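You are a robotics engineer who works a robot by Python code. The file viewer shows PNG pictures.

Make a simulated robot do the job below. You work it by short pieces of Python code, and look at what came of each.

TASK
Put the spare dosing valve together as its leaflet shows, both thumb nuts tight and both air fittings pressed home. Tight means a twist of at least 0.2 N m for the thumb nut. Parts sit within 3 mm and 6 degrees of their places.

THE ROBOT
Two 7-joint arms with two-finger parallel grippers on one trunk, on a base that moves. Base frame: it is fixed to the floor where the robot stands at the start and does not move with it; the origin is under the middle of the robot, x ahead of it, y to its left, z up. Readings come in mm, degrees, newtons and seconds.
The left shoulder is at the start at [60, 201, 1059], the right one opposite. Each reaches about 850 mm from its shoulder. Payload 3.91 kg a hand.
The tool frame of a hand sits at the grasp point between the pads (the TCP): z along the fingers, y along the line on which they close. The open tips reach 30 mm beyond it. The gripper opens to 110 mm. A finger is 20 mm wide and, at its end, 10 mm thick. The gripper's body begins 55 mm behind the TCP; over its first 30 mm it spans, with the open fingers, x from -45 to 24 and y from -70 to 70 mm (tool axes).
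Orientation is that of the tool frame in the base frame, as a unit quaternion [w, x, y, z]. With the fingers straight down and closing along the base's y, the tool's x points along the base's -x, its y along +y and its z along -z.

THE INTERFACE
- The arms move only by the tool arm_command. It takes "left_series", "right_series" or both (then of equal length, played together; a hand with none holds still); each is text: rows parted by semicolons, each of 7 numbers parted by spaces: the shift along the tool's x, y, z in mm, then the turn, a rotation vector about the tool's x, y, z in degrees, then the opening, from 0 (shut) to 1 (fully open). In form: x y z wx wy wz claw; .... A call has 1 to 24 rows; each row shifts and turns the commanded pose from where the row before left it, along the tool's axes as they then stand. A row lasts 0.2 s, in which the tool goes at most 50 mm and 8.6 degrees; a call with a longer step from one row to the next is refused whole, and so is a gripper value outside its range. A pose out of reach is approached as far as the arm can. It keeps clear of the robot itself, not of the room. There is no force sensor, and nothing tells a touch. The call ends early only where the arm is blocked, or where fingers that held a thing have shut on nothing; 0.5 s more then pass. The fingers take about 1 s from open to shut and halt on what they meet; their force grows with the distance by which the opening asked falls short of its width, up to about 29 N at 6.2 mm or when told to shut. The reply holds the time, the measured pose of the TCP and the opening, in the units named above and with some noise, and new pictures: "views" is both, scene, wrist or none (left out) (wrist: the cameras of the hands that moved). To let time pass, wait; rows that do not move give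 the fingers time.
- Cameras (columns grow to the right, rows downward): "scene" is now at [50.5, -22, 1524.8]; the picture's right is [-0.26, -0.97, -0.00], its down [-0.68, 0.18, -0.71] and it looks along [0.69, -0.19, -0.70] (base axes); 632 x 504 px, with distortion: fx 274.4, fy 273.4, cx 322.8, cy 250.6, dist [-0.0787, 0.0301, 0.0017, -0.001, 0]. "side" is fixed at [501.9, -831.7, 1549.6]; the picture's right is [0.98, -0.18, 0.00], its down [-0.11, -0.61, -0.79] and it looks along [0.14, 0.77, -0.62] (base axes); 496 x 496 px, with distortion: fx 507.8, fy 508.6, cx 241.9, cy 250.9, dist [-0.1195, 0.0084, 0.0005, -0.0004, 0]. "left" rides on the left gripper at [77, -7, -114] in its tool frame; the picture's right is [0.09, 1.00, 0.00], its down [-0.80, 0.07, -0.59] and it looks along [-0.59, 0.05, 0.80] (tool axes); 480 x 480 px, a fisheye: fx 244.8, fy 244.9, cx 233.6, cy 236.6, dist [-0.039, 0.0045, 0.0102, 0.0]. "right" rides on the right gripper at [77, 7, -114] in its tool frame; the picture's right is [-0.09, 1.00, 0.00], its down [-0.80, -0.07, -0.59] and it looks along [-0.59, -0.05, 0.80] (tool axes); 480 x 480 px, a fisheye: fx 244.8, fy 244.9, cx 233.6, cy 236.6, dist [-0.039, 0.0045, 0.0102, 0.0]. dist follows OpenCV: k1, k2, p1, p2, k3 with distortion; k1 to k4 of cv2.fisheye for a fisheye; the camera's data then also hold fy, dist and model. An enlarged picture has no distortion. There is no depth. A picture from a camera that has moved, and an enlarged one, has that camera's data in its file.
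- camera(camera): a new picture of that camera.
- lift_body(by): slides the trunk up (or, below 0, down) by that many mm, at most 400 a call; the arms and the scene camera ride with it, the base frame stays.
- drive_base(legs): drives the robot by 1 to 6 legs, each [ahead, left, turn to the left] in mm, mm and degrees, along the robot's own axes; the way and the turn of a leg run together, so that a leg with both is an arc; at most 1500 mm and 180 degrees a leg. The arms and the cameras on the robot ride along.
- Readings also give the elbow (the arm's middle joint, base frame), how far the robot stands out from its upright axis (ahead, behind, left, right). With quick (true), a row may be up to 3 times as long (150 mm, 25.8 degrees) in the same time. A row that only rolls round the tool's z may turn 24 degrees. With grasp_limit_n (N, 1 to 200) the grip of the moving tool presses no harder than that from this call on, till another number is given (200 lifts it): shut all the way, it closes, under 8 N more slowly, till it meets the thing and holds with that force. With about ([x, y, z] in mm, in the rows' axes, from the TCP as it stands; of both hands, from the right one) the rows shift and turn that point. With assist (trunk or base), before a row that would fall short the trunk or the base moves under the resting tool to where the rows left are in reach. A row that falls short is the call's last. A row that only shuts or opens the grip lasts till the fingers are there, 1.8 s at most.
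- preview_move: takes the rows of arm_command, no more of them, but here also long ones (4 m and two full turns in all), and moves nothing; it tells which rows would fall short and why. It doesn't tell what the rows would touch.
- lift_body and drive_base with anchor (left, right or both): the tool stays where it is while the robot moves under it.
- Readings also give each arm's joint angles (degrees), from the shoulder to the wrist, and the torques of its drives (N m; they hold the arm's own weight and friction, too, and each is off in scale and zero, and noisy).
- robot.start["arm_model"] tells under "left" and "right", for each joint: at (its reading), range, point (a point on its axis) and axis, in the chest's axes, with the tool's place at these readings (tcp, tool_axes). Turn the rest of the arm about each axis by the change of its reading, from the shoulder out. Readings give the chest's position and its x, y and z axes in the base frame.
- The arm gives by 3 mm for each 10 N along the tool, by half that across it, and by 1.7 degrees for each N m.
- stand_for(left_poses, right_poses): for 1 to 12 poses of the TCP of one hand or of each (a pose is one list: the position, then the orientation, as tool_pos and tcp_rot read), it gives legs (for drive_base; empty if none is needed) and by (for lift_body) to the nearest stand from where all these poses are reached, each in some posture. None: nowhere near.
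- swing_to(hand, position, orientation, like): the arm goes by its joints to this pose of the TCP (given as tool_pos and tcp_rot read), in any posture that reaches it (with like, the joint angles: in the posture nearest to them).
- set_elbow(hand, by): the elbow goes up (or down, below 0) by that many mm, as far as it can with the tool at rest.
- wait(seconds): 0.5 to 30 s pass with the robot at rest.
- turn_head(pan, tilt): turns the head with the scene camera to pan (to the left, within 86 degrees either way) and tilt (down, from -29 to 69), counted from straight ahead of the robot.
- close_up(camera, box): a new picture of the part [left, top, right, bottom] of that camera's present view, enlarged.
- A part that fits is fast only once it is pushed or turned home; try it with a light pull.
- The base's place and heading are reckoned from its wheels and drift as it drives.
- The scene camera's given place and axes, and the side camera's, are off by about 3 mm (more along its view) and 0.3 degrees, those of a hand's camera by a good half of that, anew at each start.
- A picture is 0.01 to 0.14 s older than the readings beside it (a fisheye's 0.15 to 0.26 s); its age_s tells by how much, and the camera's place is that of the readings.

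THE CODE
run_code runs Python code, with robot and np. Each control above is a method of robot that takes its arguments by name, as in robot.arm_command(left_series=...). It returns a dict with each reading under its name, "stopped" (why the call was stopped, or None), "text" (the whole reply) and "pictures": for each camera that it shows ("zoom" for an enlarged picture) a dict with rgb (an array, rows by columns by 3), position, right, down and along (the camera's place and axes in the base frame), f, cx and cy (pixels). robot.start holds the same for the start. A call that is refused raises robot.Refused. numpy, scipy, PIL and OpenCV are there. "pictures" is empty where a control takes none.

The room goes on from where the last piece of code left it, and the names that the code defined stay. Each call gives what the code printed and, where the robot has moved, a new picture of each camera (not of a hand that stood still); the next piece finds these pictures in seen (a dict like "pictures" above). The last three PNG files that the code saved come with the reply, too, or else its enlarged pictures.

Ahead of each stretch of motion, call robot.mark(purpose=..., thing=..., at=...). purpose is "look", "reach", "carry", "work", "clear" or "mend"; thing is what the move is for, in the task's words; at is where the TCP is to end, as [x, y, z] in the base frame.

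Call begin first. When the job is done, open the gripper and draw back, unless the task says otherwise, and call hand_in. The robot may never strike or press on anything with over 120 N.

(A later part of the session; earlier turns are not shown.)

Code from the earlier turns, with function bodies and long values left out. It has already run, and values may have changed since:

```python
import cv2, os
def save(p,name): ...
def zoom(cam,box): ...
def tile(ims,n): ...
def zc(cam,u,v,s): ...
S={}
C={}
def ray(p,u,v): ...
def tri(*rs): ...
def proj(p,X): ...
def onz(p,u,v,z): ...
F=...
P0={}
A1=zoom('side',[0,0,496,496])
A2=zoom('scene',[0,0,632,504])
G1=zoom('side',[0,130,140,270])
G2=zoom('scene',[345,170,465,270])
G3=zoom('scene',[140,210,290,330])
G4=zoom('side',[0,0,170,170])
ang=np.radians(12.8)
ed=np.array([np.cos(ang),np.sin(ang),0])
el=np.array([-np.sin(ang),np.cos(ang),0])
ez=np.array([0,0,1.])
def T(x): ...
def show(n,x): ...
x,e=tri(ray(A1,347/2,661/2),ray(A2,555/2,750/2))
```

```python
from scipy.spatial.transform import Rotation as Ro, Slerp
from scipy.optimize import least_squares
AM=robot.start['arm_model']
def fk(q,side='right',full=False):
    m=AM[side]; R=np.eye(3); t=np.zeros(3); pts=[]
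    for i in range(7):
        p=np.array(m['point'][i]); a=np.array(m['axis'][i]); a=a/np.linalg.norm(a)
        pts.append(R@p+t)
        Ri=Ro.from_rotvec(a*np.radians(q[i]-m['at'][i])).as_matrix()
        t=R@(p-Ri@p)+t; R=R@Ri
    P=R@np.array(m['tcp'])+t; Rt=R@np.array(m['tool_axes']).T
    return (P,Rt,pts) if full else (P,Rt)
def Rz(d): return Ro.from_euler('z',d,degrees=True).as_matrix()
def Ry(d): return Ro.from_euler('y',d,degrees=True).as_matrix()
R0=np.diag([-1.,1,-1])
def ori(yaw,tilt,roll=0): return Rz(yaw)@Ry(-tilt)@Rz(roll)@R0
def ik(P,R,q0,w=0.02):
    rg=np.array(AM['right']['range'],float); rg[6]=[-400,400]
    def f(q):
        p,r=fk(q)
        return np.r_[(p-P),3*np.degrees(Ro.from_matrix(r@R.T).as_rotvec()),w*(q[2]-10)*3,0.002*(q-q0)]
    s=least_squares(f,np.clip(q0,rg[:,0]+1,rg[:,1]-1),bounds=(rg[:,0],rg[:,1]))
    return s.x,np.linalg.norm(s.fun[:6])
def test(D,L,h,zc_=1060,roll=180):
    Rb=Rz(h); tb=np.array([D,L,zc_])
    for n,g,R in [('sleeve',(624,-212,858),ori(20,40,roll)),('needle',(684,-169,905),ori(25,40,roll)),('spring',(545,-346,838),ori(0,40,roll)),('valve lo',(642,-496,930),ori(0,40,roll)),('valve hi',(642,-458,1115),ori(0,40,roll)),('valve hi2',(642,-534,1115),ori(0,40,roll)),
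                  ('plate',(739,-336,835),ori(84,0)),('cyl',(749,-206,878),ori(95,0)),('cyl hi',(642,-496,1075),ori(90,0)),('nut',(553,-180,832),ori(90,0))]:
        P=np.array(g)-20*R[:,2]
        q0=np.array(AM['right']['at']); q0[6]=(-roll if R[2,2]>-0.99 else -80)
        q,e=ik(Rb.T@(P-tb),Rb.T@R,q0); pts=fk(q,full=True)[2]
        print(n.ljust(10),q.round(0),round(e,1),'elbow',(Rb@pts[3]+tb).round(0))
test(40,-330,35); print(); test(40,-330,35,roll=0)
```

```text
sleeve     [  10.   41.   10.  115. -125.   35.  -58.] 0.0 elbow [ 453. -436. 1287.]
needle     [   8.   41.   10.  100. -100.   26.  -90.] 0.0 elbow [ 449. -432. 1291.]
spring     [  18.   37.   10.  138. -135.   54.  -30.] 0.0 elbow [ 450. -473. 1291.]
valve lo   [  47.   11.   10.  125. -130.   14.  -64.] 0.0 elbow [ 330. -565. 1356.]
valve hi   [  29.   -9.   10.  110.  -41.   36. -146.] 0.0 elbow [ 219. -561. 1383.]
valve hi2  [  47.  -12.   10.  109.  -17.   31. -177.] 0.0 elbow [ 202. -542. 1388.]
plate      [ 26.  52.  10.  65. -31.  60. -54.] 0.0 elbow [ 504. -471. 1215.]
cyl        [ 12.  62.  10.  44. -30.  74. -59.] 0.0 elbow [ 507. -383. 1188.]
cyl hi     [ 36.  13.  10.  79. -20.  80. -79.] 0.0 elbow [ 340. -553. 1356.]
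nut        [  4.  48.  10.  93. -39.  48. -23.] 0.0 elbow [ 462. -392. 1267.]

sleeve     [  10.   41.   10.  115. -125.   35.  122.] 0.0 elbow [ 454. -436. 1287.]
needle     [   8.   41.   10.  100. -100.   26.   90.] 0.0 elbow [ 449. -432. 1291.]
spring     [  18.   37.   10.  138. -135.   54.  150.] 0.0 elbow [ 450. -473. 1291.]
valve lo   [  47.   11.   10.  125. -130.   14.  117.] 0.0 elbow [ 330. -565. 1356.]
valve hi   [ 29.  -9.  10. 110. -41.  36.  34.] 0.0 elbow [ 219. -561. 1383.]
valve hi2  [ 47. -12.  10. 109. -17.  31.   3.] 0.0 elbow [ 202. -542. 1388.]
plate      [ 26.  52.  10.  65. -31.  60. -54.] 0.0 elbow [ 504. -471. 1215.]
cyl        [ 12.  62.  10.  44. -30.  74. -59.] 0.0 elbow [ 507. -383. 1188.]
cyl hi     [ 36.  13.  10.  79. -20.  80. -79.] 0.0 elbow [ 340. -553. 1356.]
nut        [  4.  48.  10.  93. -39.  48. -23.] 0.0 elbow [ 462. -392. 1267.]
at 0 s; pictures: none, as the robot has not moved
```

```python
test(86,-420,45,910); print(); test(76,-440,45,860)
def TB(t): return t[0]*ed+t[1]*el+t[2]*ez
def fproj(p,X):
    X=np.atleast_2d(X)-p['position']; c=np.stack([X@p['right'],X@p['down'],X@p['along']],1)
    r=np.hypot(c[:,0],c[:,1]); th=np.arctan2(r,c[:,2]); k=p['dist']
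    td=th*(1+k[0]*th**2+k[1]*th**4+k[2]*th**6)
    return np.stack([p['cx']+p['f']*td*c[:,0]/r,p['cy']+p['fy']*td*c[:,1]/r],1)
ims=[]
for s in ['right','left']:
    p=robot.start['pictures'][s]; im=cv2.resize(p['rgb'],None,fx=2,fy=2,interpolation=cv2.INTER_CUBIC)
    for fr in [0,.33,.66,1]:
        th=np.radians(57.8)*fr+1e-9; V=np.array([[np.sin(th),np.cos(th)-1],[1-np.cos(th),np.sin(th)]])/th
        c=V@np.array([-36,-446])*fr
        a=np.linspace(0,2*np.pi,80); pts=np.stack([275*np.sign(np.cos(a))*abs(np.cos(a))**.3,260*np.sign(np.sin(a))*abs(np.sin(a))**.3,0*a],1)@Rz(57.8*fr).T+[c[0],c[1],0]
        cv2.polylines(im,[(fproj(p,pts)*2).astype(np.int32)],True,(0,255,int(255*fr)),1)
    ims.append(im[:560])
save(np.vstack(ims),'a.png')
for uv in [(250,810),(315,790),(280,740)]:
    o,d=ray(A2,uv[0]/2,uv[1]/2); show('panel',o+d*(380-o@ed)/(d@ed))
print(robot.preview_move(right_series="0 0 100 0 0 0 1")['text'])
```

```text
sleeve     [ -3.  21.  10. 113. -80.  43. -88.] 0.0 elbow [ 426. -509. 1210.]
needle     [  -1.   25.   10.   95.  -66.   42. -114.] 0.0 elbow [ 441. -494. 1200.]
spring     [ -7.   7.  10. 137. -81.  54. -61.] 0.0 elbow [ 377. -569. 1227.]
valve lo   [  35.  -19.   10.  125.  -48.   32. -132.] 0.0 elbow [ 242. -621. 1232.]
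valve hi   [  10.  -17.   10.   94.  -44.   72. -138.] 0.0 elbow [ 267. -657. 1220.]
valve hi2  [  32.  -25.   10.   95.  -28.   64. -160.] 0.0 elbow [ 208. -631. 1224.]
plate      [ 23.  32.  10.  72. -26.  72. -46.] 0.0 elbow [ 504. -518. 1154.]
cyl        [  8.  48.  10.  43. -27.  89. -51.] 0.0 elbow [ 525. -423. 1110.]
cyl hi     [ 29.   1.  10.  68. -20. 104. -70.] 0.0 elbow [ 357. -601. 1227.]
nut        [ -4.  33.  10.  88. -27.  66. -19.] 0.0 elbow [ 459. -450. 1182.]

sleeve     [  -6.   19.   10.  104.  -69.   48. -101.] 0.0 elbow [ 407. -531. 1164.]
needle     [  -4.   25.   10.   85.  -58.   49. -123.] 0.0 elbow [ 428. -506. 1151.]
spring     [-10.   4.  10. 129. -70.  59. -74.] 0.0 elbow [ 354. -605. 1179.]
valve lo   [  27.  -18.   10.  117.  -45.   44. -133.] 0.0 elbow [ 239. -654. 1178.]
valve hi   [   3.  -11.   10.   81.  -47.   82. -138.] 0.0 elbow [ 293. -664. 1173.]
valve hi2  [  21.  -19.   10.   83.  -35.   75. -154.] 0.0 elbow [ 238. -665. 1174.]
plate      [ 19.  34.  10.  62. -25.  82. -47.] 0.0 elbow [ 493. -523. 1104.]
cyl        [  4.  56.  10.  20. -29. 103. -55.] 0.0 elbow [ 516. -400. 1031.]
cyl hi     [ 22.   7.  10.  52. -23. 115. -68.] 0.0 elbow [ 380. -604. 1170.]
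nut        [ -7.  34.  10.  78. -26.  76. -21.] 0.0 elbow [ 443. -462. 1133.]
panel [314.77 329.72 917.79] table frame [380.   251.79 917.79]
panel [326.66 277.4  897.47] table frame [380.   198.14 897.47]
panel [ 330.48  260.57 1015.93] table frame [ 380.    180.88 1015.93]
every row is in reach
at 0 s; pictures: scene, side, a.png
```

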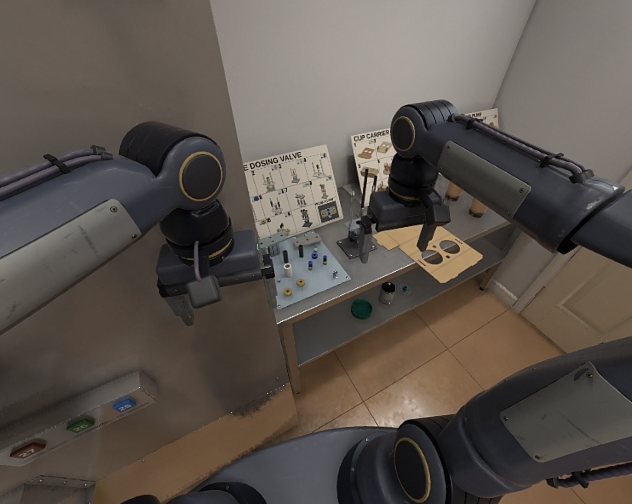

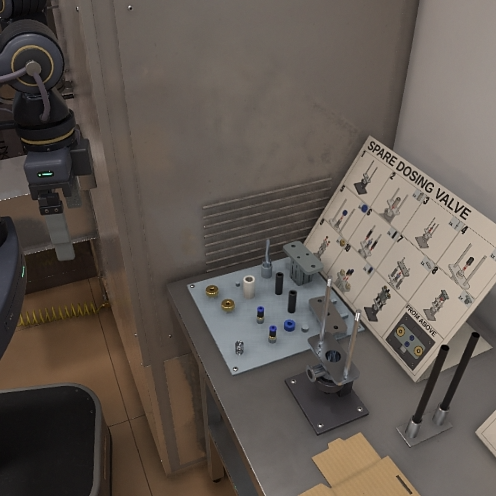

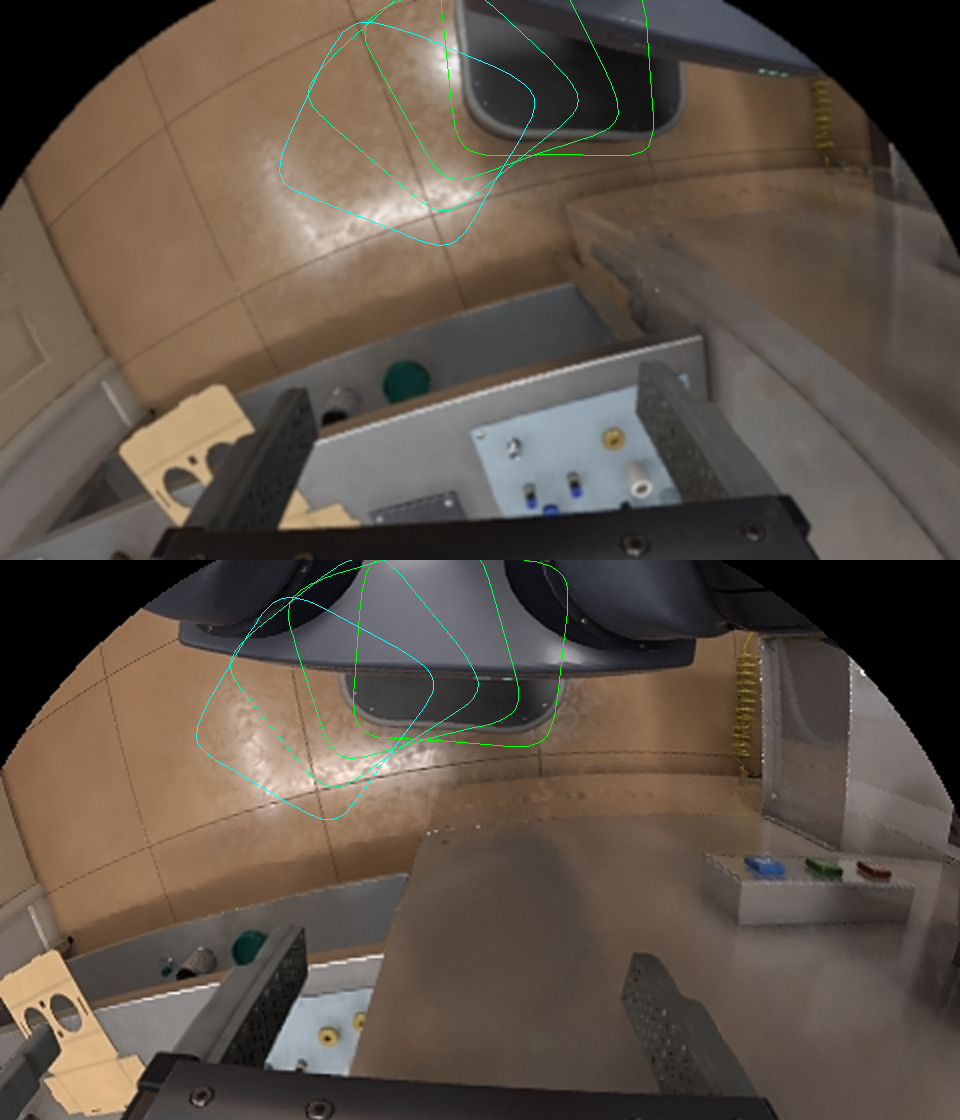

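```python
np.set_printoptions(precision=4,suppress=True,linewidth=160)
for i in range(4):
    r=robot.camera(camera='right'); p=r['pictures']['right']; print(list(r.keys()),p['position'],p['along'],p['right'])
r=robot.close_up(camera='right',box=[230,180,350,300]); print(r['text']); z=r['pictures']['zoom']; print({k:v for k,v in z.items() if k!='rgb'})
z2=zoom('right',[80,120,400,440])
save(tile([z,z2],2),'a.png')
np.set_printoptions(precision=2,suppress=True,linewidth=160)
ims=[zc('side',267,258,22),zc('side',273,334,14),zc('side',228,305,14),zc('side',330,287,14),zc('side',239,348,14),zc('side',289,326,14)]
save(tile(ims,3),'b.png'); print([i['f'] for i in ims]); D1=ims
import time
```

```text
['stopped', 'text', 'taken', 'pictures'] [ 294.8 -240.6 1299.4] [ 0.5925 -0.053  -0.8038] [0.0916 0.9958 0.0019]
['stopped', 'text', 'taken', 'pictures'] [ 294.8 -240.6 1299.4] [ 0.5925 -0.053  -0.8038] [0.0916 0.9958 0.0019]
['stopped', 'text', 'taken', 'pictures'] [ 294.8 -240.6 1299.4] [ 0.5925 -0.053  -0.8038] [0.0916 0.9958 0.0019]
['stopped', 'text', 'taken', 'pictures'] [ 294.8 -240.6 1299.4] [ 0.5925 -0.053  -0.8038] [0.0916 0.9958 0.0019]
3.56 times; it has an f, cx and cy of its own
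{'position': array([ 294.8, -240.6, 1299.4]), 'right': array([0.0916, 0.9958, 0.0019]), 'down': array([ 0.8003, -0.0748,  0.5948]), 'along': array([ 0.5925, -0.053 , -0.8038]), 'f': 871.5, 'cx': 13.0, 'cy': 225.6, 'age_s': 0.23}
[5717.0, 7344.1, 7344.1, 7344.1, 7344.1, 7344.1]
at 0 s; pictures: a.png, b.png
```

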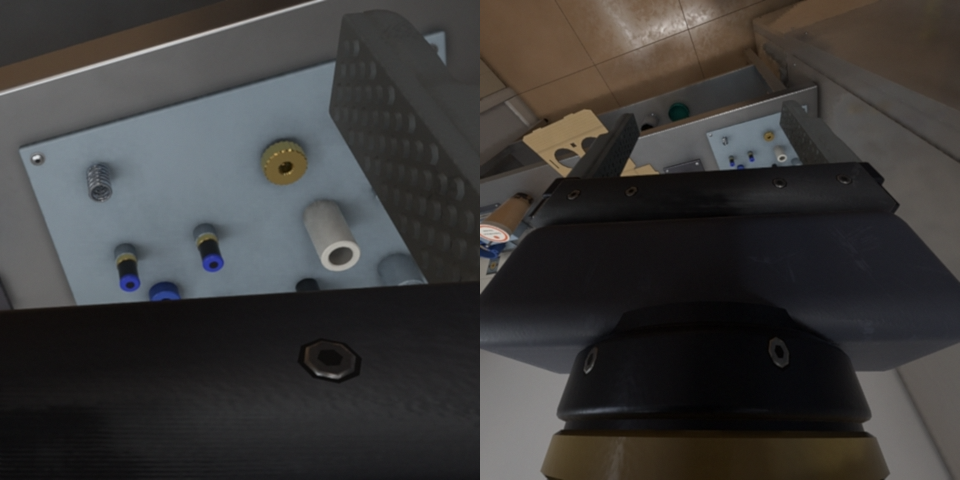

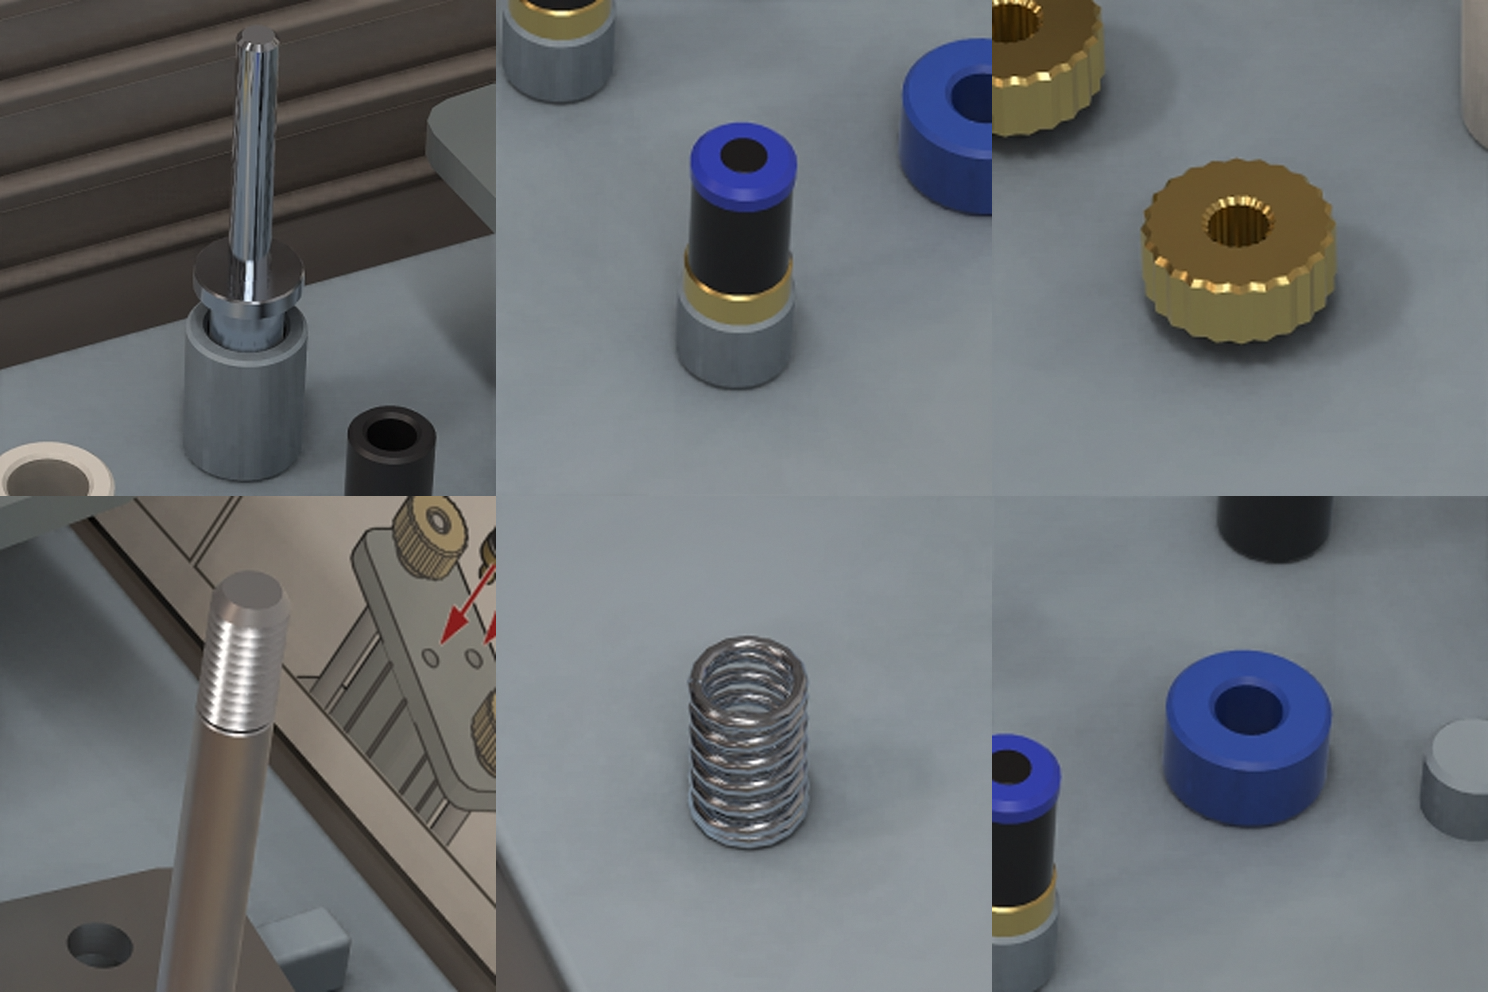

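```python
robot.mark(purpose='reach',thing='dosing valve parts',at=[float(v) for v in TB([523,-333,1185]).round()])
r=robot.drive_base(legs=[[-36,-446,57.8]]); print(r['text']); last=r
```

```text
t: 3.0
left_tool_pos: [303.2, -108.3, 1202.5]
left_tcp_rot: [0.0, -0.469, 0.883, -0.001]
left_grip_width: 109.9
left_joint angles: [-48.7, 9.0, -1.7, 91.8, -13.3, 94.1, 47.8]
left_joint torques: [-2.53, -3.86, 2.14, -6.86, 0.07, -0.01, -0.01]
left_elbow: [-1.1, -152.1, 1384.8]
right_tool_pos: [584.1, -220.2, 1186.7]
right_tcp_rot: [0.001, -0.468, 0.884, 0.0]
right_grip_width: 110.1
right_joint angles: [5.4, 1.1, 18.7, 90.8, -19.8, 92.8, 13.3]
right_joint torques: [-2.36, -4.82, 1.91, -4.19, -0.08, -0.07, 0.01]
right_elbow: [474.2, -514.5, 1374.5]
trunk travel left (down, up): [-503.0, 87.0]
robot x, y, heading: [174.0, -390.4, 56.2]
stands out: [416.0, 287.0, 353.0, 387.0]
chest position: [172.7, -387.7, 1058.9]
chest axes: [[0.5603, 0.8283, -0.001], [-0.8283, 0.5603, -0.0001], [0.0005, 0.0009, 1.0]]
head pan, tilt: [-15.1, 44.5]
at 3 s; pictures: scene, right, left, side
```

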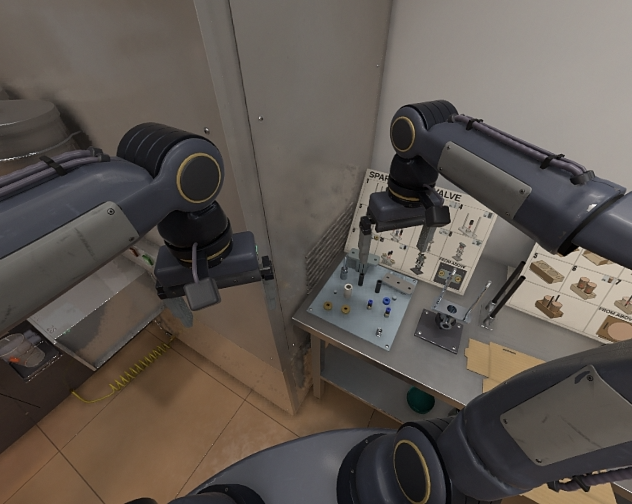

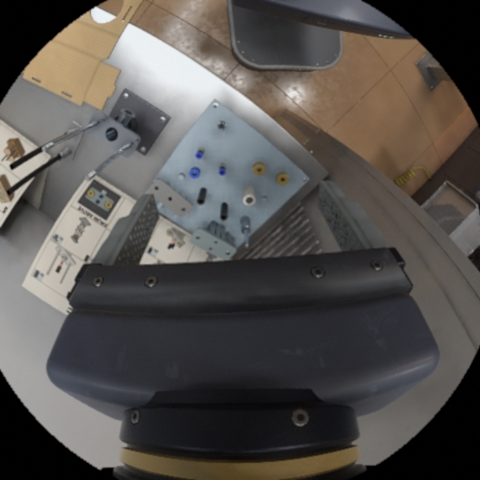

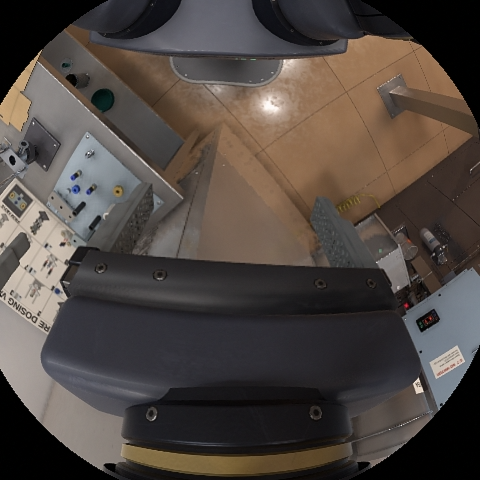

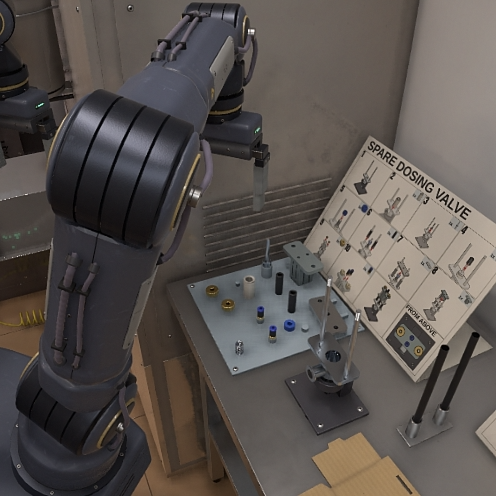

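```python
from scipy.ndimage import map_coordinates, gaussian_filter
from scipy.optimize import minimize
INTR={'side':(507.8,508.6,241.9,250.9,[-0.1195,0.0084,0.0005,-0.0004,0]),'scene':(274.4,273.4,322.8,250.6,[-0.0787,0.0301,0.0017,-0.001,0])}
def Rcam(p):
    M=np.array([p['right'],p['down'],p['along']],float); U,_,V=np.linalg.svd(M); return U@V
def rawpx(cam,c):
    if cam in INTR:
        fx,fy,cx,cy,d=INTR[cam]
        return cv2.projectPoints(np.array([c],float),np.zeros(3),np.zeros(3),np.array([[fx,0,cx],[0,fy,cy],[0,0,1]]),np.array(d))[0].ravel()
    r=np.hypot(c[0],c[1])+1e-9; th=np.arctan2(r,c[2]); td=th*(1-0.039*th**2+0.0045*th**4+0.0102*th**6)
    return np.array([233.6+244.8*td*c[0]/r,236.6+244.9*td*c[1]/r])
class View:
    def __init__(s,cam,o=None,R=None):
        s.cam=cam
        p=robot.camera(camera=cam)['pictures'][cam]; s.full=p
        s.o0=np.array(p['position'],float); s.R0=Rcam(p)
        s.o=s.o0.copy() if o is None else o; s.R=s.R0.copy() if R is None else R; s.obs={}; s.pics={}
    def c(s,X): return (np.asarray(X,float)-s.o)@s.R.T
    def shot(s,X,half):
        c=s.c(X); u,v=rawpx(s.cam,c); f=INTR[s.cam][0] if s.cam in INTR else 245
        k=f*half/np.linalg.norm(c)*((np.linalg.norm(c)/c[2])**1.5 if s.cam in INTR else 1.05)
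        return zc(s.cam,u,v,min(max(k,12),200))
    def px(s,p,X):
        c=s.c(X); return np.stack([p['cx']+p['f']*c[...,0]/c[...,2],p['cy']+p['f']*c[...,1]/c[...,2]],-1)
    def ray(s,p,u,v):
        d=np.array([(u-p['cx'])/p['f'],(v-p['cy'])/p['f'],1])@s.R; return s.o,d/np.linalg.norm(d)
    def onz(s,p,u,v,z):
        o,d=s.ray(p,u,v); return o+d*(z-o[2])/d[2]
    def rect(s,p,X,half,n=200):
        g=(np.arange(n)-(n-1)/2)*2*half/n
        W=np.asarray(X)+(-g[None,:,None])*el+(-g[:,None,None])*ed
        uv=s.px(p,W).astype(np.float32)
        return cv2.remap(p['rgb'],uv[...,0],uv[...,1],cv2.INTER_CUBIC)
def circfit(im,r,search,pol=0,dr=0.08,c0=None,arc=None,sig=1.2):
    # r, search in px; returns cx,cy,r,score
    I=np.sqrt(im.astype(float)+2); n=im.shape[0]
    gx=gaussian_filter(I,(sig,sig,0),order=(0,1,0)); gy=gaussian_filter(I,(sig,sig,0),order=(1,0,0))
    a=np.linspace(0,2*np.pi,90,endpoint=False) if arc is None else np.radians(arc); ca,sa=np.cos(a),np.sin(a)
    if c0 is None: c0=((n-1)/2,(n-1)/2)
    def val(GX,GY):
        g=GX*ca[:,None]+GY*sa[:,None]; t=-GX*sa[:,None]+GY*ca[:,None]
        m=np.linalg.norm(g,axis=-1)-0.7*np.linalg.norm(t,axis=-1)
        if pol: m=m*(np.sign(g.sum(-1))==pol)
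        return np.sqrt(np.maximum(m,0)+0.01).mean(-1)
    best=(-1,)
    d=np.arange(-search,search+.1,1.0); DX,DY=np.meshgrid(d,d)
    for rr in np.arange(r*(1-dr),r*(1+dr)+.01,1.0):
        xs=np.clip(np.round(c0[0]+DX[...,None]+rr*ca),0,im.shape[1]-1).astype(int); ys=np.clip(np.round(c0[1]+DY[...,None]+rr*sa),0,n-1).astype(int)
        sc=val(gx[ys,xs],gy[ys,xs]); i=np.unravel_index(sc.argmax(),sc.shape)
        if sc[i]>best[0]: best=(sc[i],c0[0]+DX[i],c0[1]+DY[i],rr)
    def f(x):
        co=[x[1]+x[2]*sa,x[0]+x[2]*ca]
        return -val(np.stack([map_coordinates(gx[...,k],co,order=1) for k in range(3)],-1),np.stack([map_coordinates(gy[...,k],co,order=1) for k in range(3)],-1))
    x0=np.array(best[1:]); s=minimize(f,x0,method='Nelder-Mead',options=dict(initial_simplex=np.vstack([x0,x0+np.eye(3)*.6]),xatol=.03,fatol=1e-4))
    return (*s.x,-s.fun)
def meas(V,name,X,r,search=3,pol=0,dr=0.08,p=None,arc=None,n=200):
    half=r*(1+dr)+search+1.5
    if p is None: p=V.shot(X,half*1.3)
    V.pics[name]=p
    im=V.rect(p,X,half,n); k=n/2/half
    cx,cy,rr,sc=circfit(im,r*k,search*k,pol,dr,arc=arc)
    Y=np.asarray(X)-(cx-(n-1)/2)/k*el-(cy-(n-1)/2)/k*ed
    c=V.c(Y); V.obs[name]=c/np.linalg.norm(c)
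    im=np.ascontiguousarray(np.clip((im/255.)**0.7*255,0,255).astype(np.uint8))
    for t in np.linspace(0,2*np.pi,24,endpoint=False): cv2.circle(im,(int(round(cx+rr*np.cos(t))),int(round(cy+rr*np.sin(t)))),1,(255,0,0),-1)
    cv2.putText(im,'%s %s %.2f'%(V.cam[:2],name,rr/k),(2,12),0,0.42,(0,255,0),1)
    return Y,rr/k,sc,im
RAD={'screwFL':(1.7,1),'screwFR':(1.7,1),'nut1':(4.5,0),'nut2':(4.5,0),'sleeve':(7.7,1),'fit1':(3,1),'fit2':(3,1),'ring':(4.6,1),'spring':(7.5,0),'sp1':(4.7,1),'sp2':(4.7,1),'needle':(3,0),'cylL':(4.7,1),'cylR':(4.7,1),'cylF':(3.5,1),'cylB':(3.5,1),'plL':(4.7,1),'plC':(4.9,1),'plR':(4.7,1),'rodL':(3,0),'rodR':(3,0),'bsFL':(1.7,1),'bsFR':(1.7,1),'bore':(13,0)}
P0['bore']=(P0['rodL']+P0['rodR'])/2; P0['bore'][2]=919
VS={c:View(c) for c in ['side','right','scene','left']}
ims=[]
for c in ['right','scene','left']:
    V=VS[c]
    for X,h in [(TB([650,-260,840]),150),(TB([642,-496,950]),130)]:
        p=V.shot(X,h); im=p['rgb'].copy()
        for k in RAD: cv2.circle(im,tuple(int(round(v)) for v in V.px(p,P0[k])),2,(255,0,0),-1)
        ims.append(im)
save(tile(ims,2),'a.png')
```

```text
at 3 s; pictures: a.png
```

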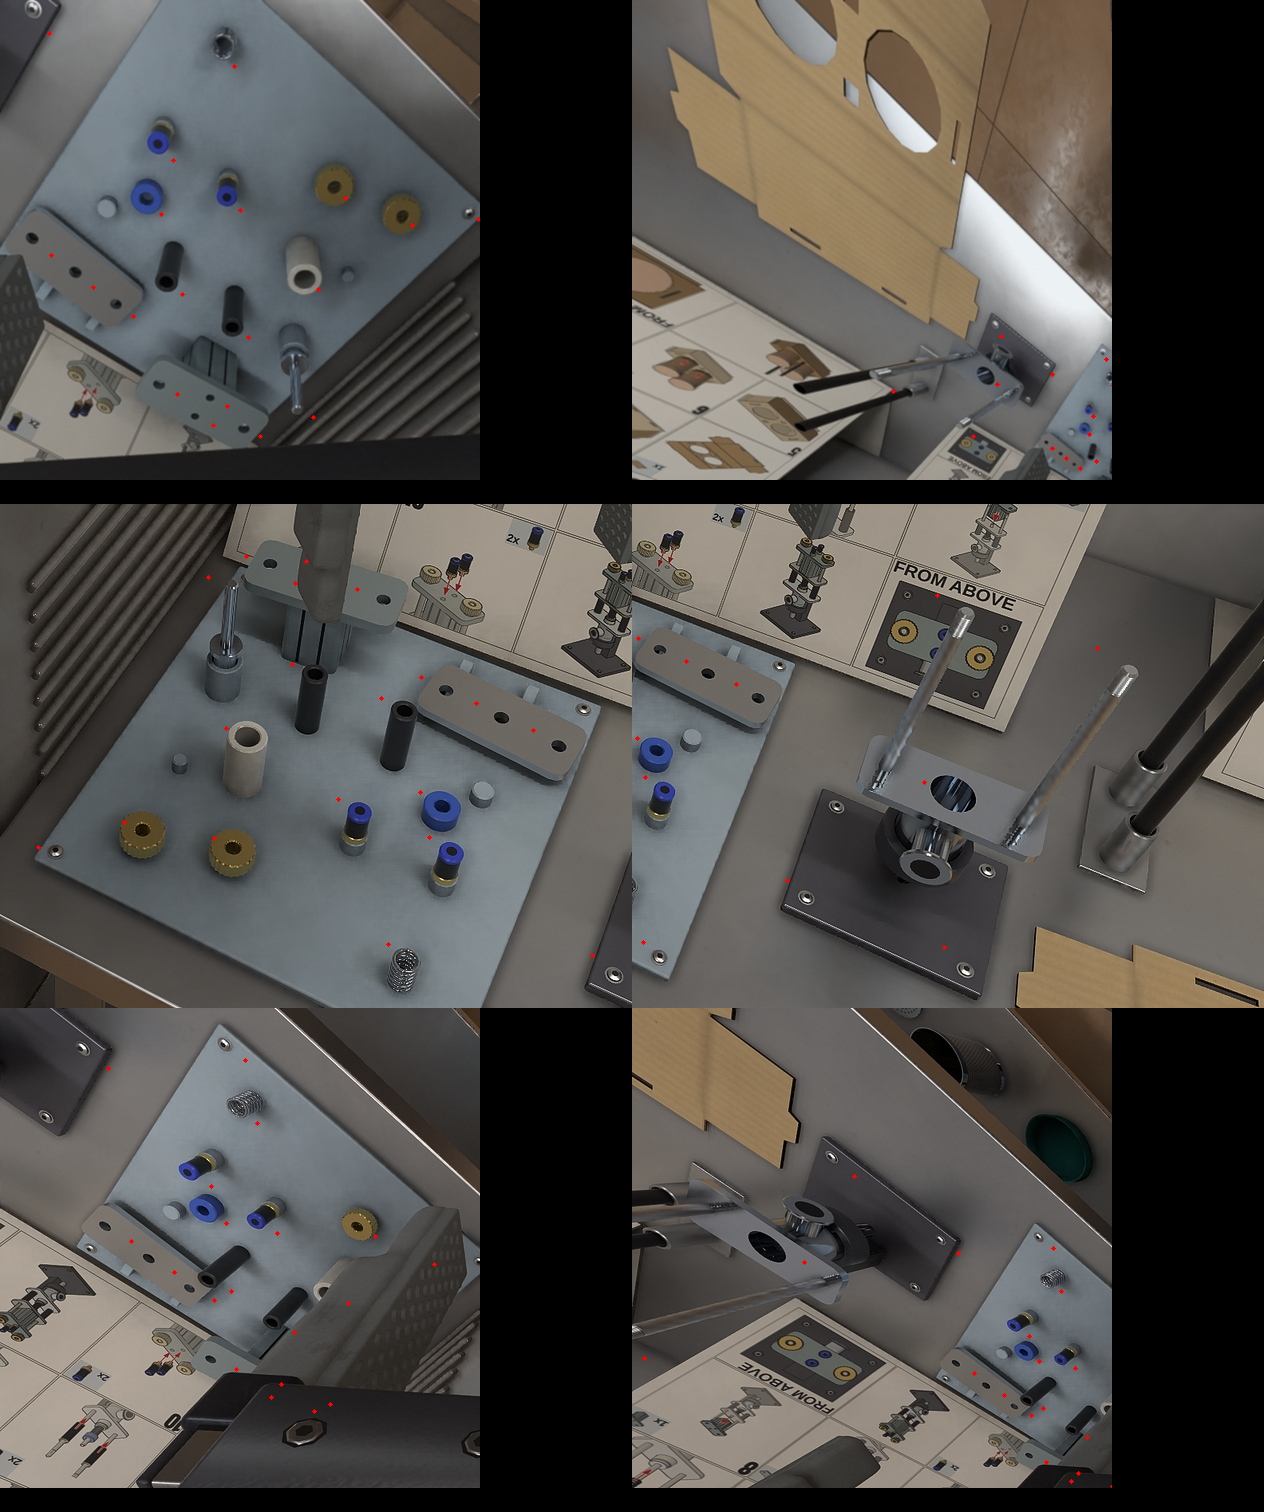

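```python
def pnp(V,Pts,names=None,sp=5.,sr=0.7,sm=0.15):
    names=[k for k in (names or V.obs) if k in Pts and k in V.obs]
    X=np.array([Pts[k] for k in names]); D=np.array([V.obs[k] for k in names])
    def res(x):
        o=V.o0+x[:3]; R=V.R0@Ro.from_rotvec(np.radians(x[3:])).as_matrix().T
        return np.cross((X-o)@R.T,D),o,R
    s=least_squares(lambda x:np.r_[res(x)[0].ravel()/sm,x[:3]/sp,x[3:]/sr],np.zeros(6),loss='soft_l1')
    e,V.o,V.R=res(s.x)
    return s.x,{k:round(float(v),2) for k,v in zip(names,np.linalg.norm(e,axis=1))}
def manual(V,p,d):
    for k,(u,v) in d.items():
        c=np.array([(u-p['cx'])/p['f'],(v-p['cy'])/p['f'],1]); V.obs[k]=c/np.linalg.norm(c)
man={'right':[{'fit2':(158,143),'fit1':(227,196),'nut1':(402,216),'sleeve':(304,278),'plR':(32,238),'cylR':(159,384),'needle':(297,410),'spring':(223,46)},{'rodL':(962-632,421),'rodR':(873-632,375)}],
'scene':[{'screwFL':(56,851-504),'nut2':(233,848-504),'sleeve':(248,736-504),'cylL':(270,564-504),'plR':(559,746-504),'fit2':(451,851-504)},{'rodL':(967-632,611-504),'rodR':(1131-632,669-504),'bsFR':(966-632,969-504),'bore':(954-632,793-504)}],
'left':[{'screwFR':(224,1043-1008),'nut2':(357,1225-1008),'fit2':(186,1171-1008),'plR':(105,1226-1008),'sp1':(270,1320-1008),'cylR':(210,1359-1008)},{'bore':(766-632,1246-1008),'bsFR':(831-632,1156-1008)}]}
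for c in man:
    V=VS[c]
    for (X,h),d in zip([(TB([650,-260,840]),150),(TB([642,-496,950]),130)],man[c]): manual(V,V.shot(X,h),d)
    print(c,*pnp(V,P0,sp=30,sr=2,sm=.7))
skip={'side':[], 'right':[], 'scene':['cylF','cylB'],'left':['screwFL','nut1','sleeve','needle','cylL','cylF','cylB']}
for c,fn in [('side','a.png'),('right','b.png'),('scene','c.png')]:
    V=VS[c]; V.obs={}; ims=[]
    for k,(r,pol) in RAD.items():
        if k in skip[c]: continue
        X=P0[k]+(np.array([-2.2,0.8,0]) if c=='side' else 0)*0
        ims.append(meas(V,k,X,r,search=4 if c=='side' else 2.5,pol=pol,dr=.12)[3])
    save(tile(ims,6),fn)
```

```text
right [ 5.9   8.05 -3.92  0.36  0.25  1.62] {'fit2': 0.29, 'fit1': 0.21, 'nut1': 0.41, 'sleeve': 0.55, 'plR': 0.29, 'cylR': 0.22, 'needle': 0.74, 'spring': 0.26, 'rodL': 4.14, 'rodR': 1.88}
scene [-0.56  3.97 -5.37  0.01 -0.46  1.37] {'screwFL': 0.57, 'nut2': 0.48, 'sleeve': 0.23, 'cylL': 0.4, 'plR': 0.47, 'fit2': 0.3, 'rodL': 0.35, 'rodR': 0.41, 'bsFR': 0.26, 'bore': 5.57}
left [-3.05  6.38 -1.33  0.21  0.15  1.32] {'screwFR': 0.82, 'nut2': 0.7, 'fit2': 0.38, 'plR': 0.49, 'sp1': 2.0, 'cylR': 0.49, 'bore': 6.42, 'bsFR': 0.73}
at 3 s; pictures: a.png, b.png, c.png
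```

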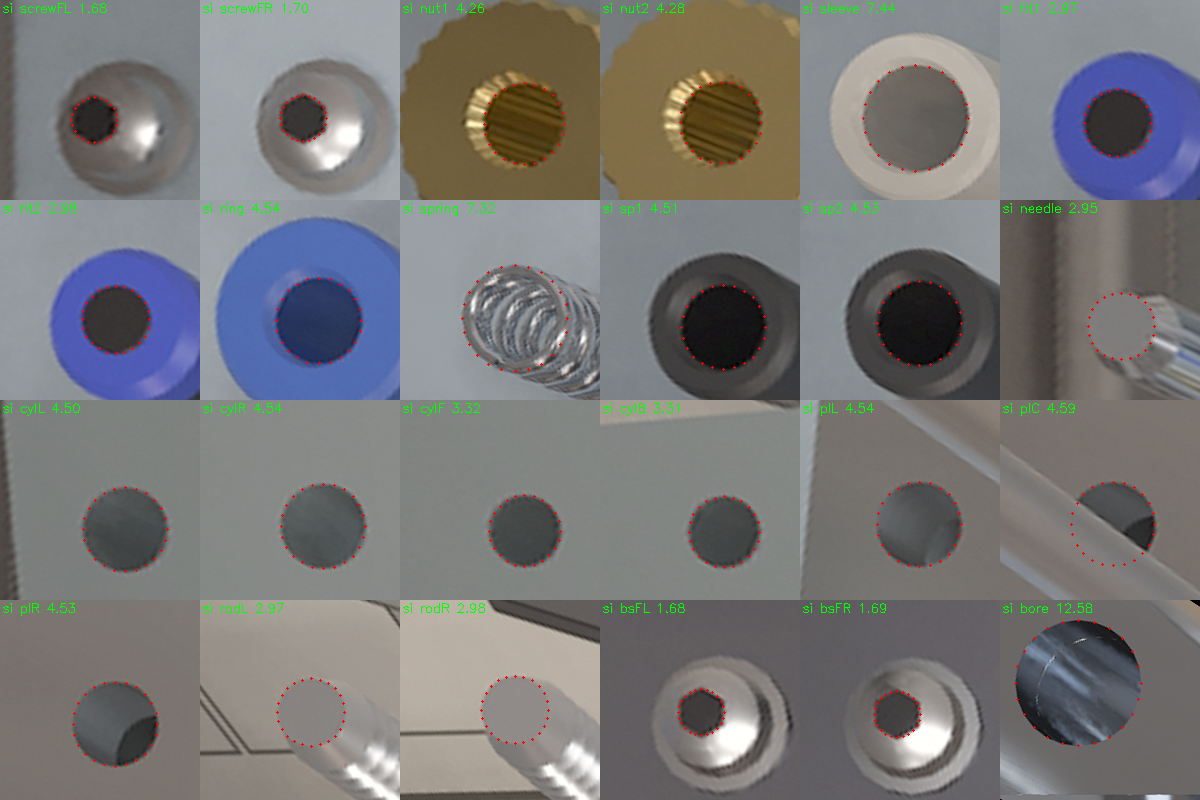

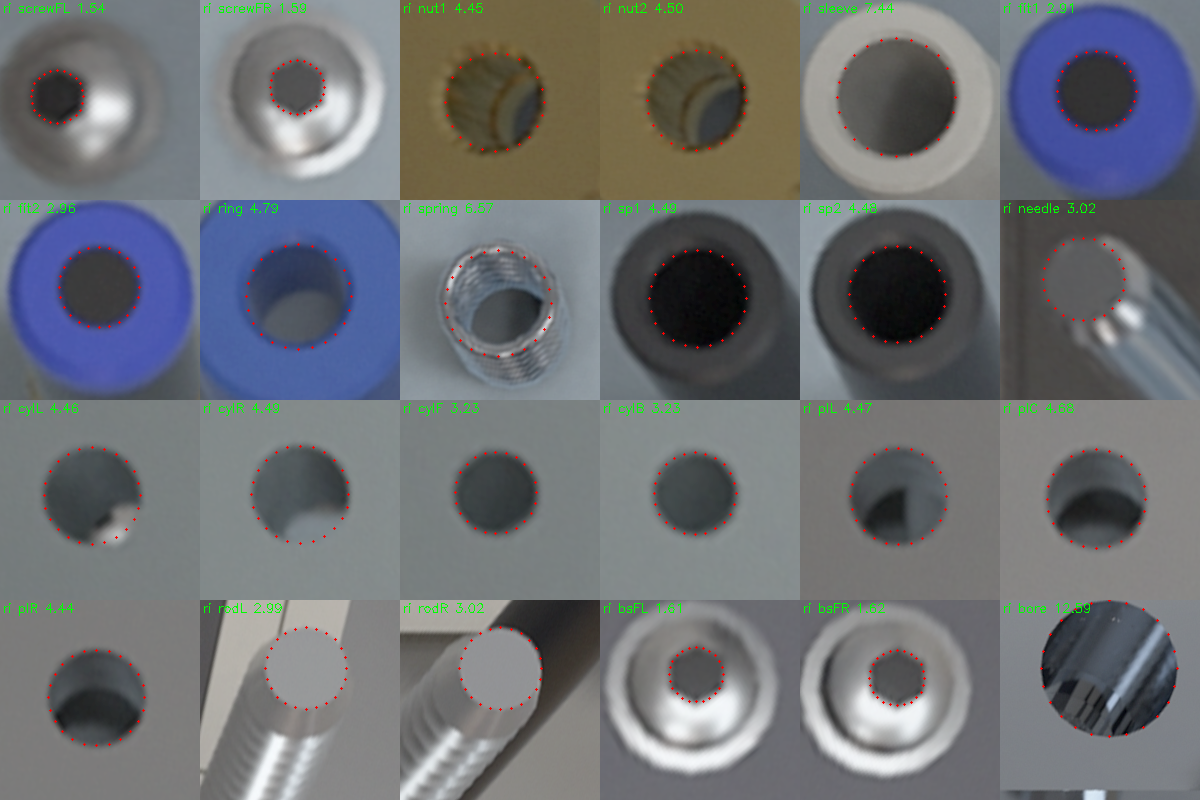

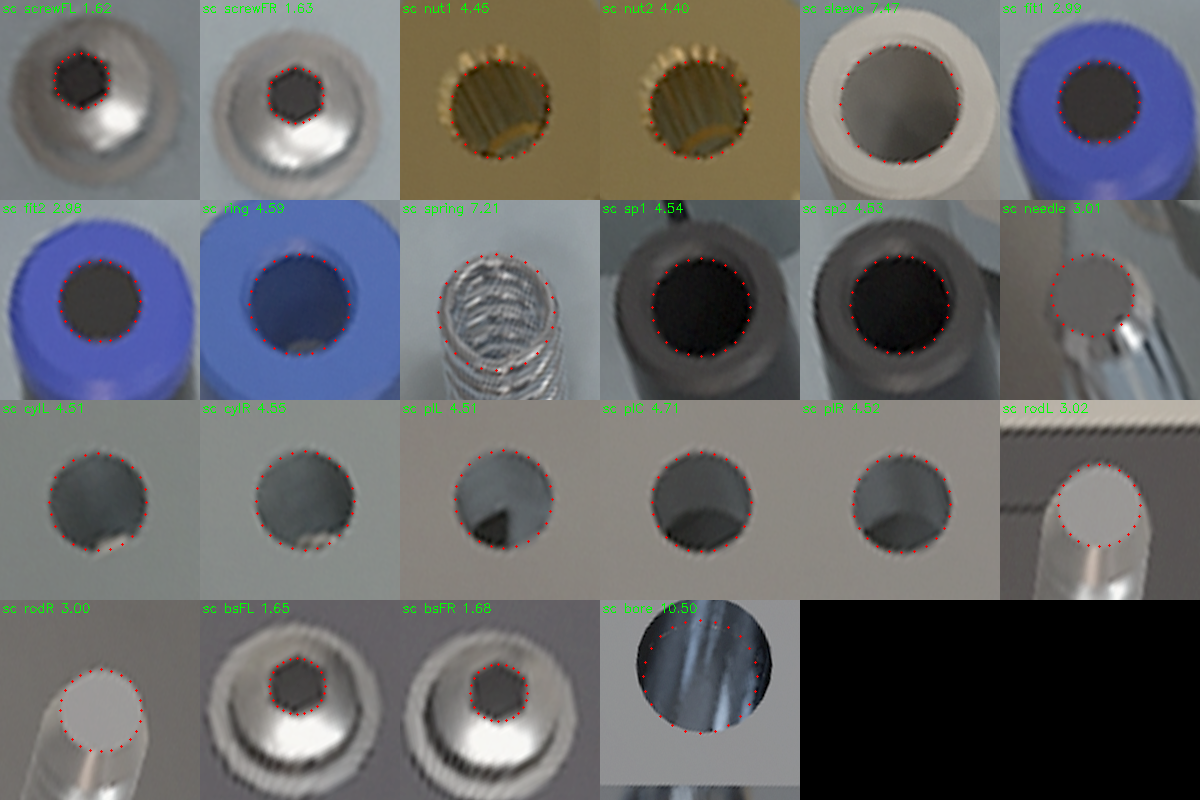

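```python
RAD.update({'bore':(12.55,0),'sleeve':(7.45,1),'cylL':(4.5,0),'cylR':(4.5,0),'plL':(4.5,1),'plR':(4.5,1),'plC':(4.7,1),'cylF':(3.25,1),'cylB':(3.25,1),'sp1':(4.5,1),'sp2':(4.5,1),'nut1':(4.35,0),'nut2':(4.35,0),'fit1':(2.96,1),'fit2':(2.96,1),'spring':(7.25,0)})
for k in ['screwFL','screwFR','bsFL','bsFR']: RAD[k]=(1.63,1)
P0['bore'][2]=926
ims=[]
for c in VS: ims.append(meas(VS[c],'bore',P0['bore'],12.55,search=4,dr=.03)[3])
V=VS['left']
for k,(r,pol) in RAD.items():
    if k in skip['left'] or k=='bore': continue
    try: ims.append(meas(V,k,P0[k],r,search=3,pol=pol,dr=.06)[3])
    except Exception as e: print(k,e)
save(tile(ims,6),'a.png')
def bundle(views,Pts,drop=()):
    names=[k for k in RAD]; n=len(views)
    def unpack(x):
        cams=[(V.o0+x[6*i:6*i+3],V.R0@Ro.from_rotvec(np.radians(x[6*i+3:6*i+6])).as_matrix().T) for i,V in enumerate(views)]
        return cams,dict(zip(names,x[6*n:].reshape(-1,3)))
    def res(x,rep=False):
        cams,P=unpack(x); out=[]
        for i,(V,(o,R)) in enumerate(zip(views,cams)):
            ks=[k for k in V.obs if k in P and (V.cam,k) not in drop]
            e=np.cross((np.array([P[k] for k in ks])-o)@R.T,np.array([V.obs[k] for k in ks]))
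            if rep: print(V.cam,x[6*i:6*i+6],{k:round(float(v),2) for k,v in zip(ks,np.linalg.norm(e,axis=1))})
            sp,sr={'side':(30,3),'scene':(4,.3),'left':(2,.2),'right':(1.5,.17)}[V.cam]
            out+= [e.ravel()/.08,x[6*i:6*i+3]/sp,x[6*i+3:6*i+6]/sr]
        out.append(np.array([P[a][2]-P[b][2] for a,b in [('screwFL','screwFR'),('bsFL','bsFR'),('rodL','rodR'),('fit1','fit2')]])/.05)
        out.append(((P['rodL']+P['rodR'])/2-P['bore'])[:2]/.05)
        return np.concatenate(out)
    x0=np.concatenate([np.r_[V.o-V.o0,np.degrees(Ro.from_matrix((V.R0.T@V.R).T).as_rotvec())] for V in views]+[Pts[k] for k in names])
    s=least_squares(res,x0,loss='soft_l1'); res(s.x,True); cams,P=unpack(s.x)
    for V,(o,R) in zip(views,cams): V.o,V.R=o,R
    return P
W=bundle(list(VS.values()),P0,drop=[('left','rodL'),('left','rodR')])
for k in W: print(k,W[k],T(W[k]))
for a,b in [('cylL','cylR'),('plL','plR'),('rodL','rodR'),('cylF','cylB'),('screwFL','screwFR'),('bsFL','bsFR')]:
    d=W[a]-W[b]; print(a,b,np.linalg.norm(d),np.degrees(np.arctan2(d[1],d[0])))
```

```text
side [-15.4   -2.28   2.39  -0.01   0.01  -1.46] {'screwFL': 0.05, 'screwFR': 0.04, 'nut1': 0.06, 'nut2': 0.11, 'sleeve': 0.01, 'fit1': 0.02, 'fit2': 0.01, 'ring': 0.04, 'spring': 0.4, 'sp1': 0.03, 'sp2': 0.01, 'needle': 0.1, 'cylL': 0.01, 'cylR': 0.02, 'cylF': 0.02, 'cylB': 0.0, 'plL': 0.03, 'plC': 0.06, 'plR': 0.03, 'rodL': 0.01, 'rodR': 0.0, 'bsFL': 0.03, 'bsFR': 0.02, 'bore': 0.01}
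right [ 0.09 -0.19 -0.38 -0.07 -0.02  0.03] {'screwFL': 0.09, 'screwFR': 0.04, 'nut1': 0.08, 'nut2': 0.15, 'sleeve': 0.01, 'fit1': 0.01, 'fit2': 0.01, 'ring': 0.24, 'spring': 0.08, 'sp1': 0.04, 'sp2': 0.02, 'needle': 0.16, 'cylL': 0.01, 'cylR': 0.04, 'cylF': 0.02, 'cylB': 0.0, 'plL': 0.02, 'plC': 0.06, 'plR': 0.03, 'rodL': 0.02, 'rodR': 0.02, 'bsFL': 0.02, 'bsFR': 0.02, 'bore': 0.02}
scene [ 1.28  4.66 -2.21 -0.28 -0.28 -0.05] {'screwFL': 0.06, 'screwFR': 0.03, 'nut1': 0.06, 'nut2': 0.03, 'sleeve': 0.01, 'fit1': 0.04, 'fit2': 0.01, 'ring': 0.03, 'spring': 0.31, 'sp1': 0.02, 'sp2': 0.01, 'needle': 0.01, 'cylL': 0.01, 'cylR': 0.04, 'plL': 0.04, 'plC': 0.02, 'plR': 0.0, 'rodL': 0.02, 'rodR': 0.02, 'bsFL': 0.01, 'bsFR': 0.02, 'bore': 0.03}
left [-0.4  -0.42  1.36  0.05  0.07  0.  ] {'screwFR': 0.03, 'nut2': 0.05, 'fit2': 0.03, 'plR': 0.01, 'sp1': 0.01, 'cylR': 0.01, 'bore': 0.02, 'bsFR': 0.04, 'fit1': 0.01, 'ring': 0.04, 'spring': 0.59, 'sp2': 0.02, 'plL': 0.03, 'plC': 0.06, 'bsFL': 0.02}
screwFL [543.84 -33.98 833.87] [ 522.8  -153.63  833.87]
screwFR [ 590.98 -267.45  833.87] [ 517.05 -391.73  833.87]
nut1 [580.71 -68.96 846.58] [ 551.   -195.9   846.58]
nut2 [ 605.29 -115.68  846.31] [ 564.61 -246.91  846.31]
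sleeve [654.95 -86.05 876.29] [ 619.61 -229.02  876.29]
fit1 [ 660.82 -162.25  867.16] [ 608.45 -304.63  867.16]
fit2 [ 671.62 -215.73  867.16] [ 607.14 -359.17  867.16]
ring [ 711.96 -190.04  842.52] [ 652.16 -343.05  842.52]
spring [ 604.91 -230.5   854.9 ] [ 538.81 -358.79  854.9 ]
sp1 [717.06 -90.24 881.05] [ 679.24 -246.86  881.05]
sp2 [ 728.48 -146.62  881.02] [ 677.89 -304.37  881.02]
needle [705.37 -31.75 929.65] [ 680.8  -187.24  929.65]
cylL [764.74 -20.32 894.02] [ 741.23 -189.24  894.02]
cylR [785.76 -92.69 893.98] [ 745.7  -264.47  893.98]
cylF [764.81 -59.48 893.94] [ 732.63 -227.45  893.94]
cylB [785.76 -53.41 893.97] [ 754.4  -226.17  893.97]
plL [ 786.73 -146.62  847.35] [ 734.69 -317.28  847.35]
plC [ 790.44 -184.14  847.17] [ 730.   -354.69  847.17]
plR [ 793.82 -221.68  847.3 ] [ 724.98 -392.04  847.3 ]
rodL [ 722.81 -318.78 1070.48] [ 634.22 -470.99 1070.48]
rodR [ 737.75 -392.73 1070.47] [ 632.41 -546.42 1070.47]
bsFL [ 683.9  -316.53  835.87] [ 596.78 -460.19  835.87]
bsFR [ 702.76 -409.92  835.87] [ 594.48 -555.43  835.87]
bore [ 730.28 -355.76  935.52] [ 633.32 -508.71  935.52]
cylL cylR 75.35627041862708 106.19539698940723
plL plR 75.38750899260003 95.39655453828595
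rodL rodR 75.44873120868753 101.42507907371666
cylF cylB 21.806772140334743 -163.84470058664613
screwFL screwFR 238.17400919894465 101.41561798389829
bsFL bsFR 95.27242953982393 101.41377939742522
at 3 s; pictures: a.png
```

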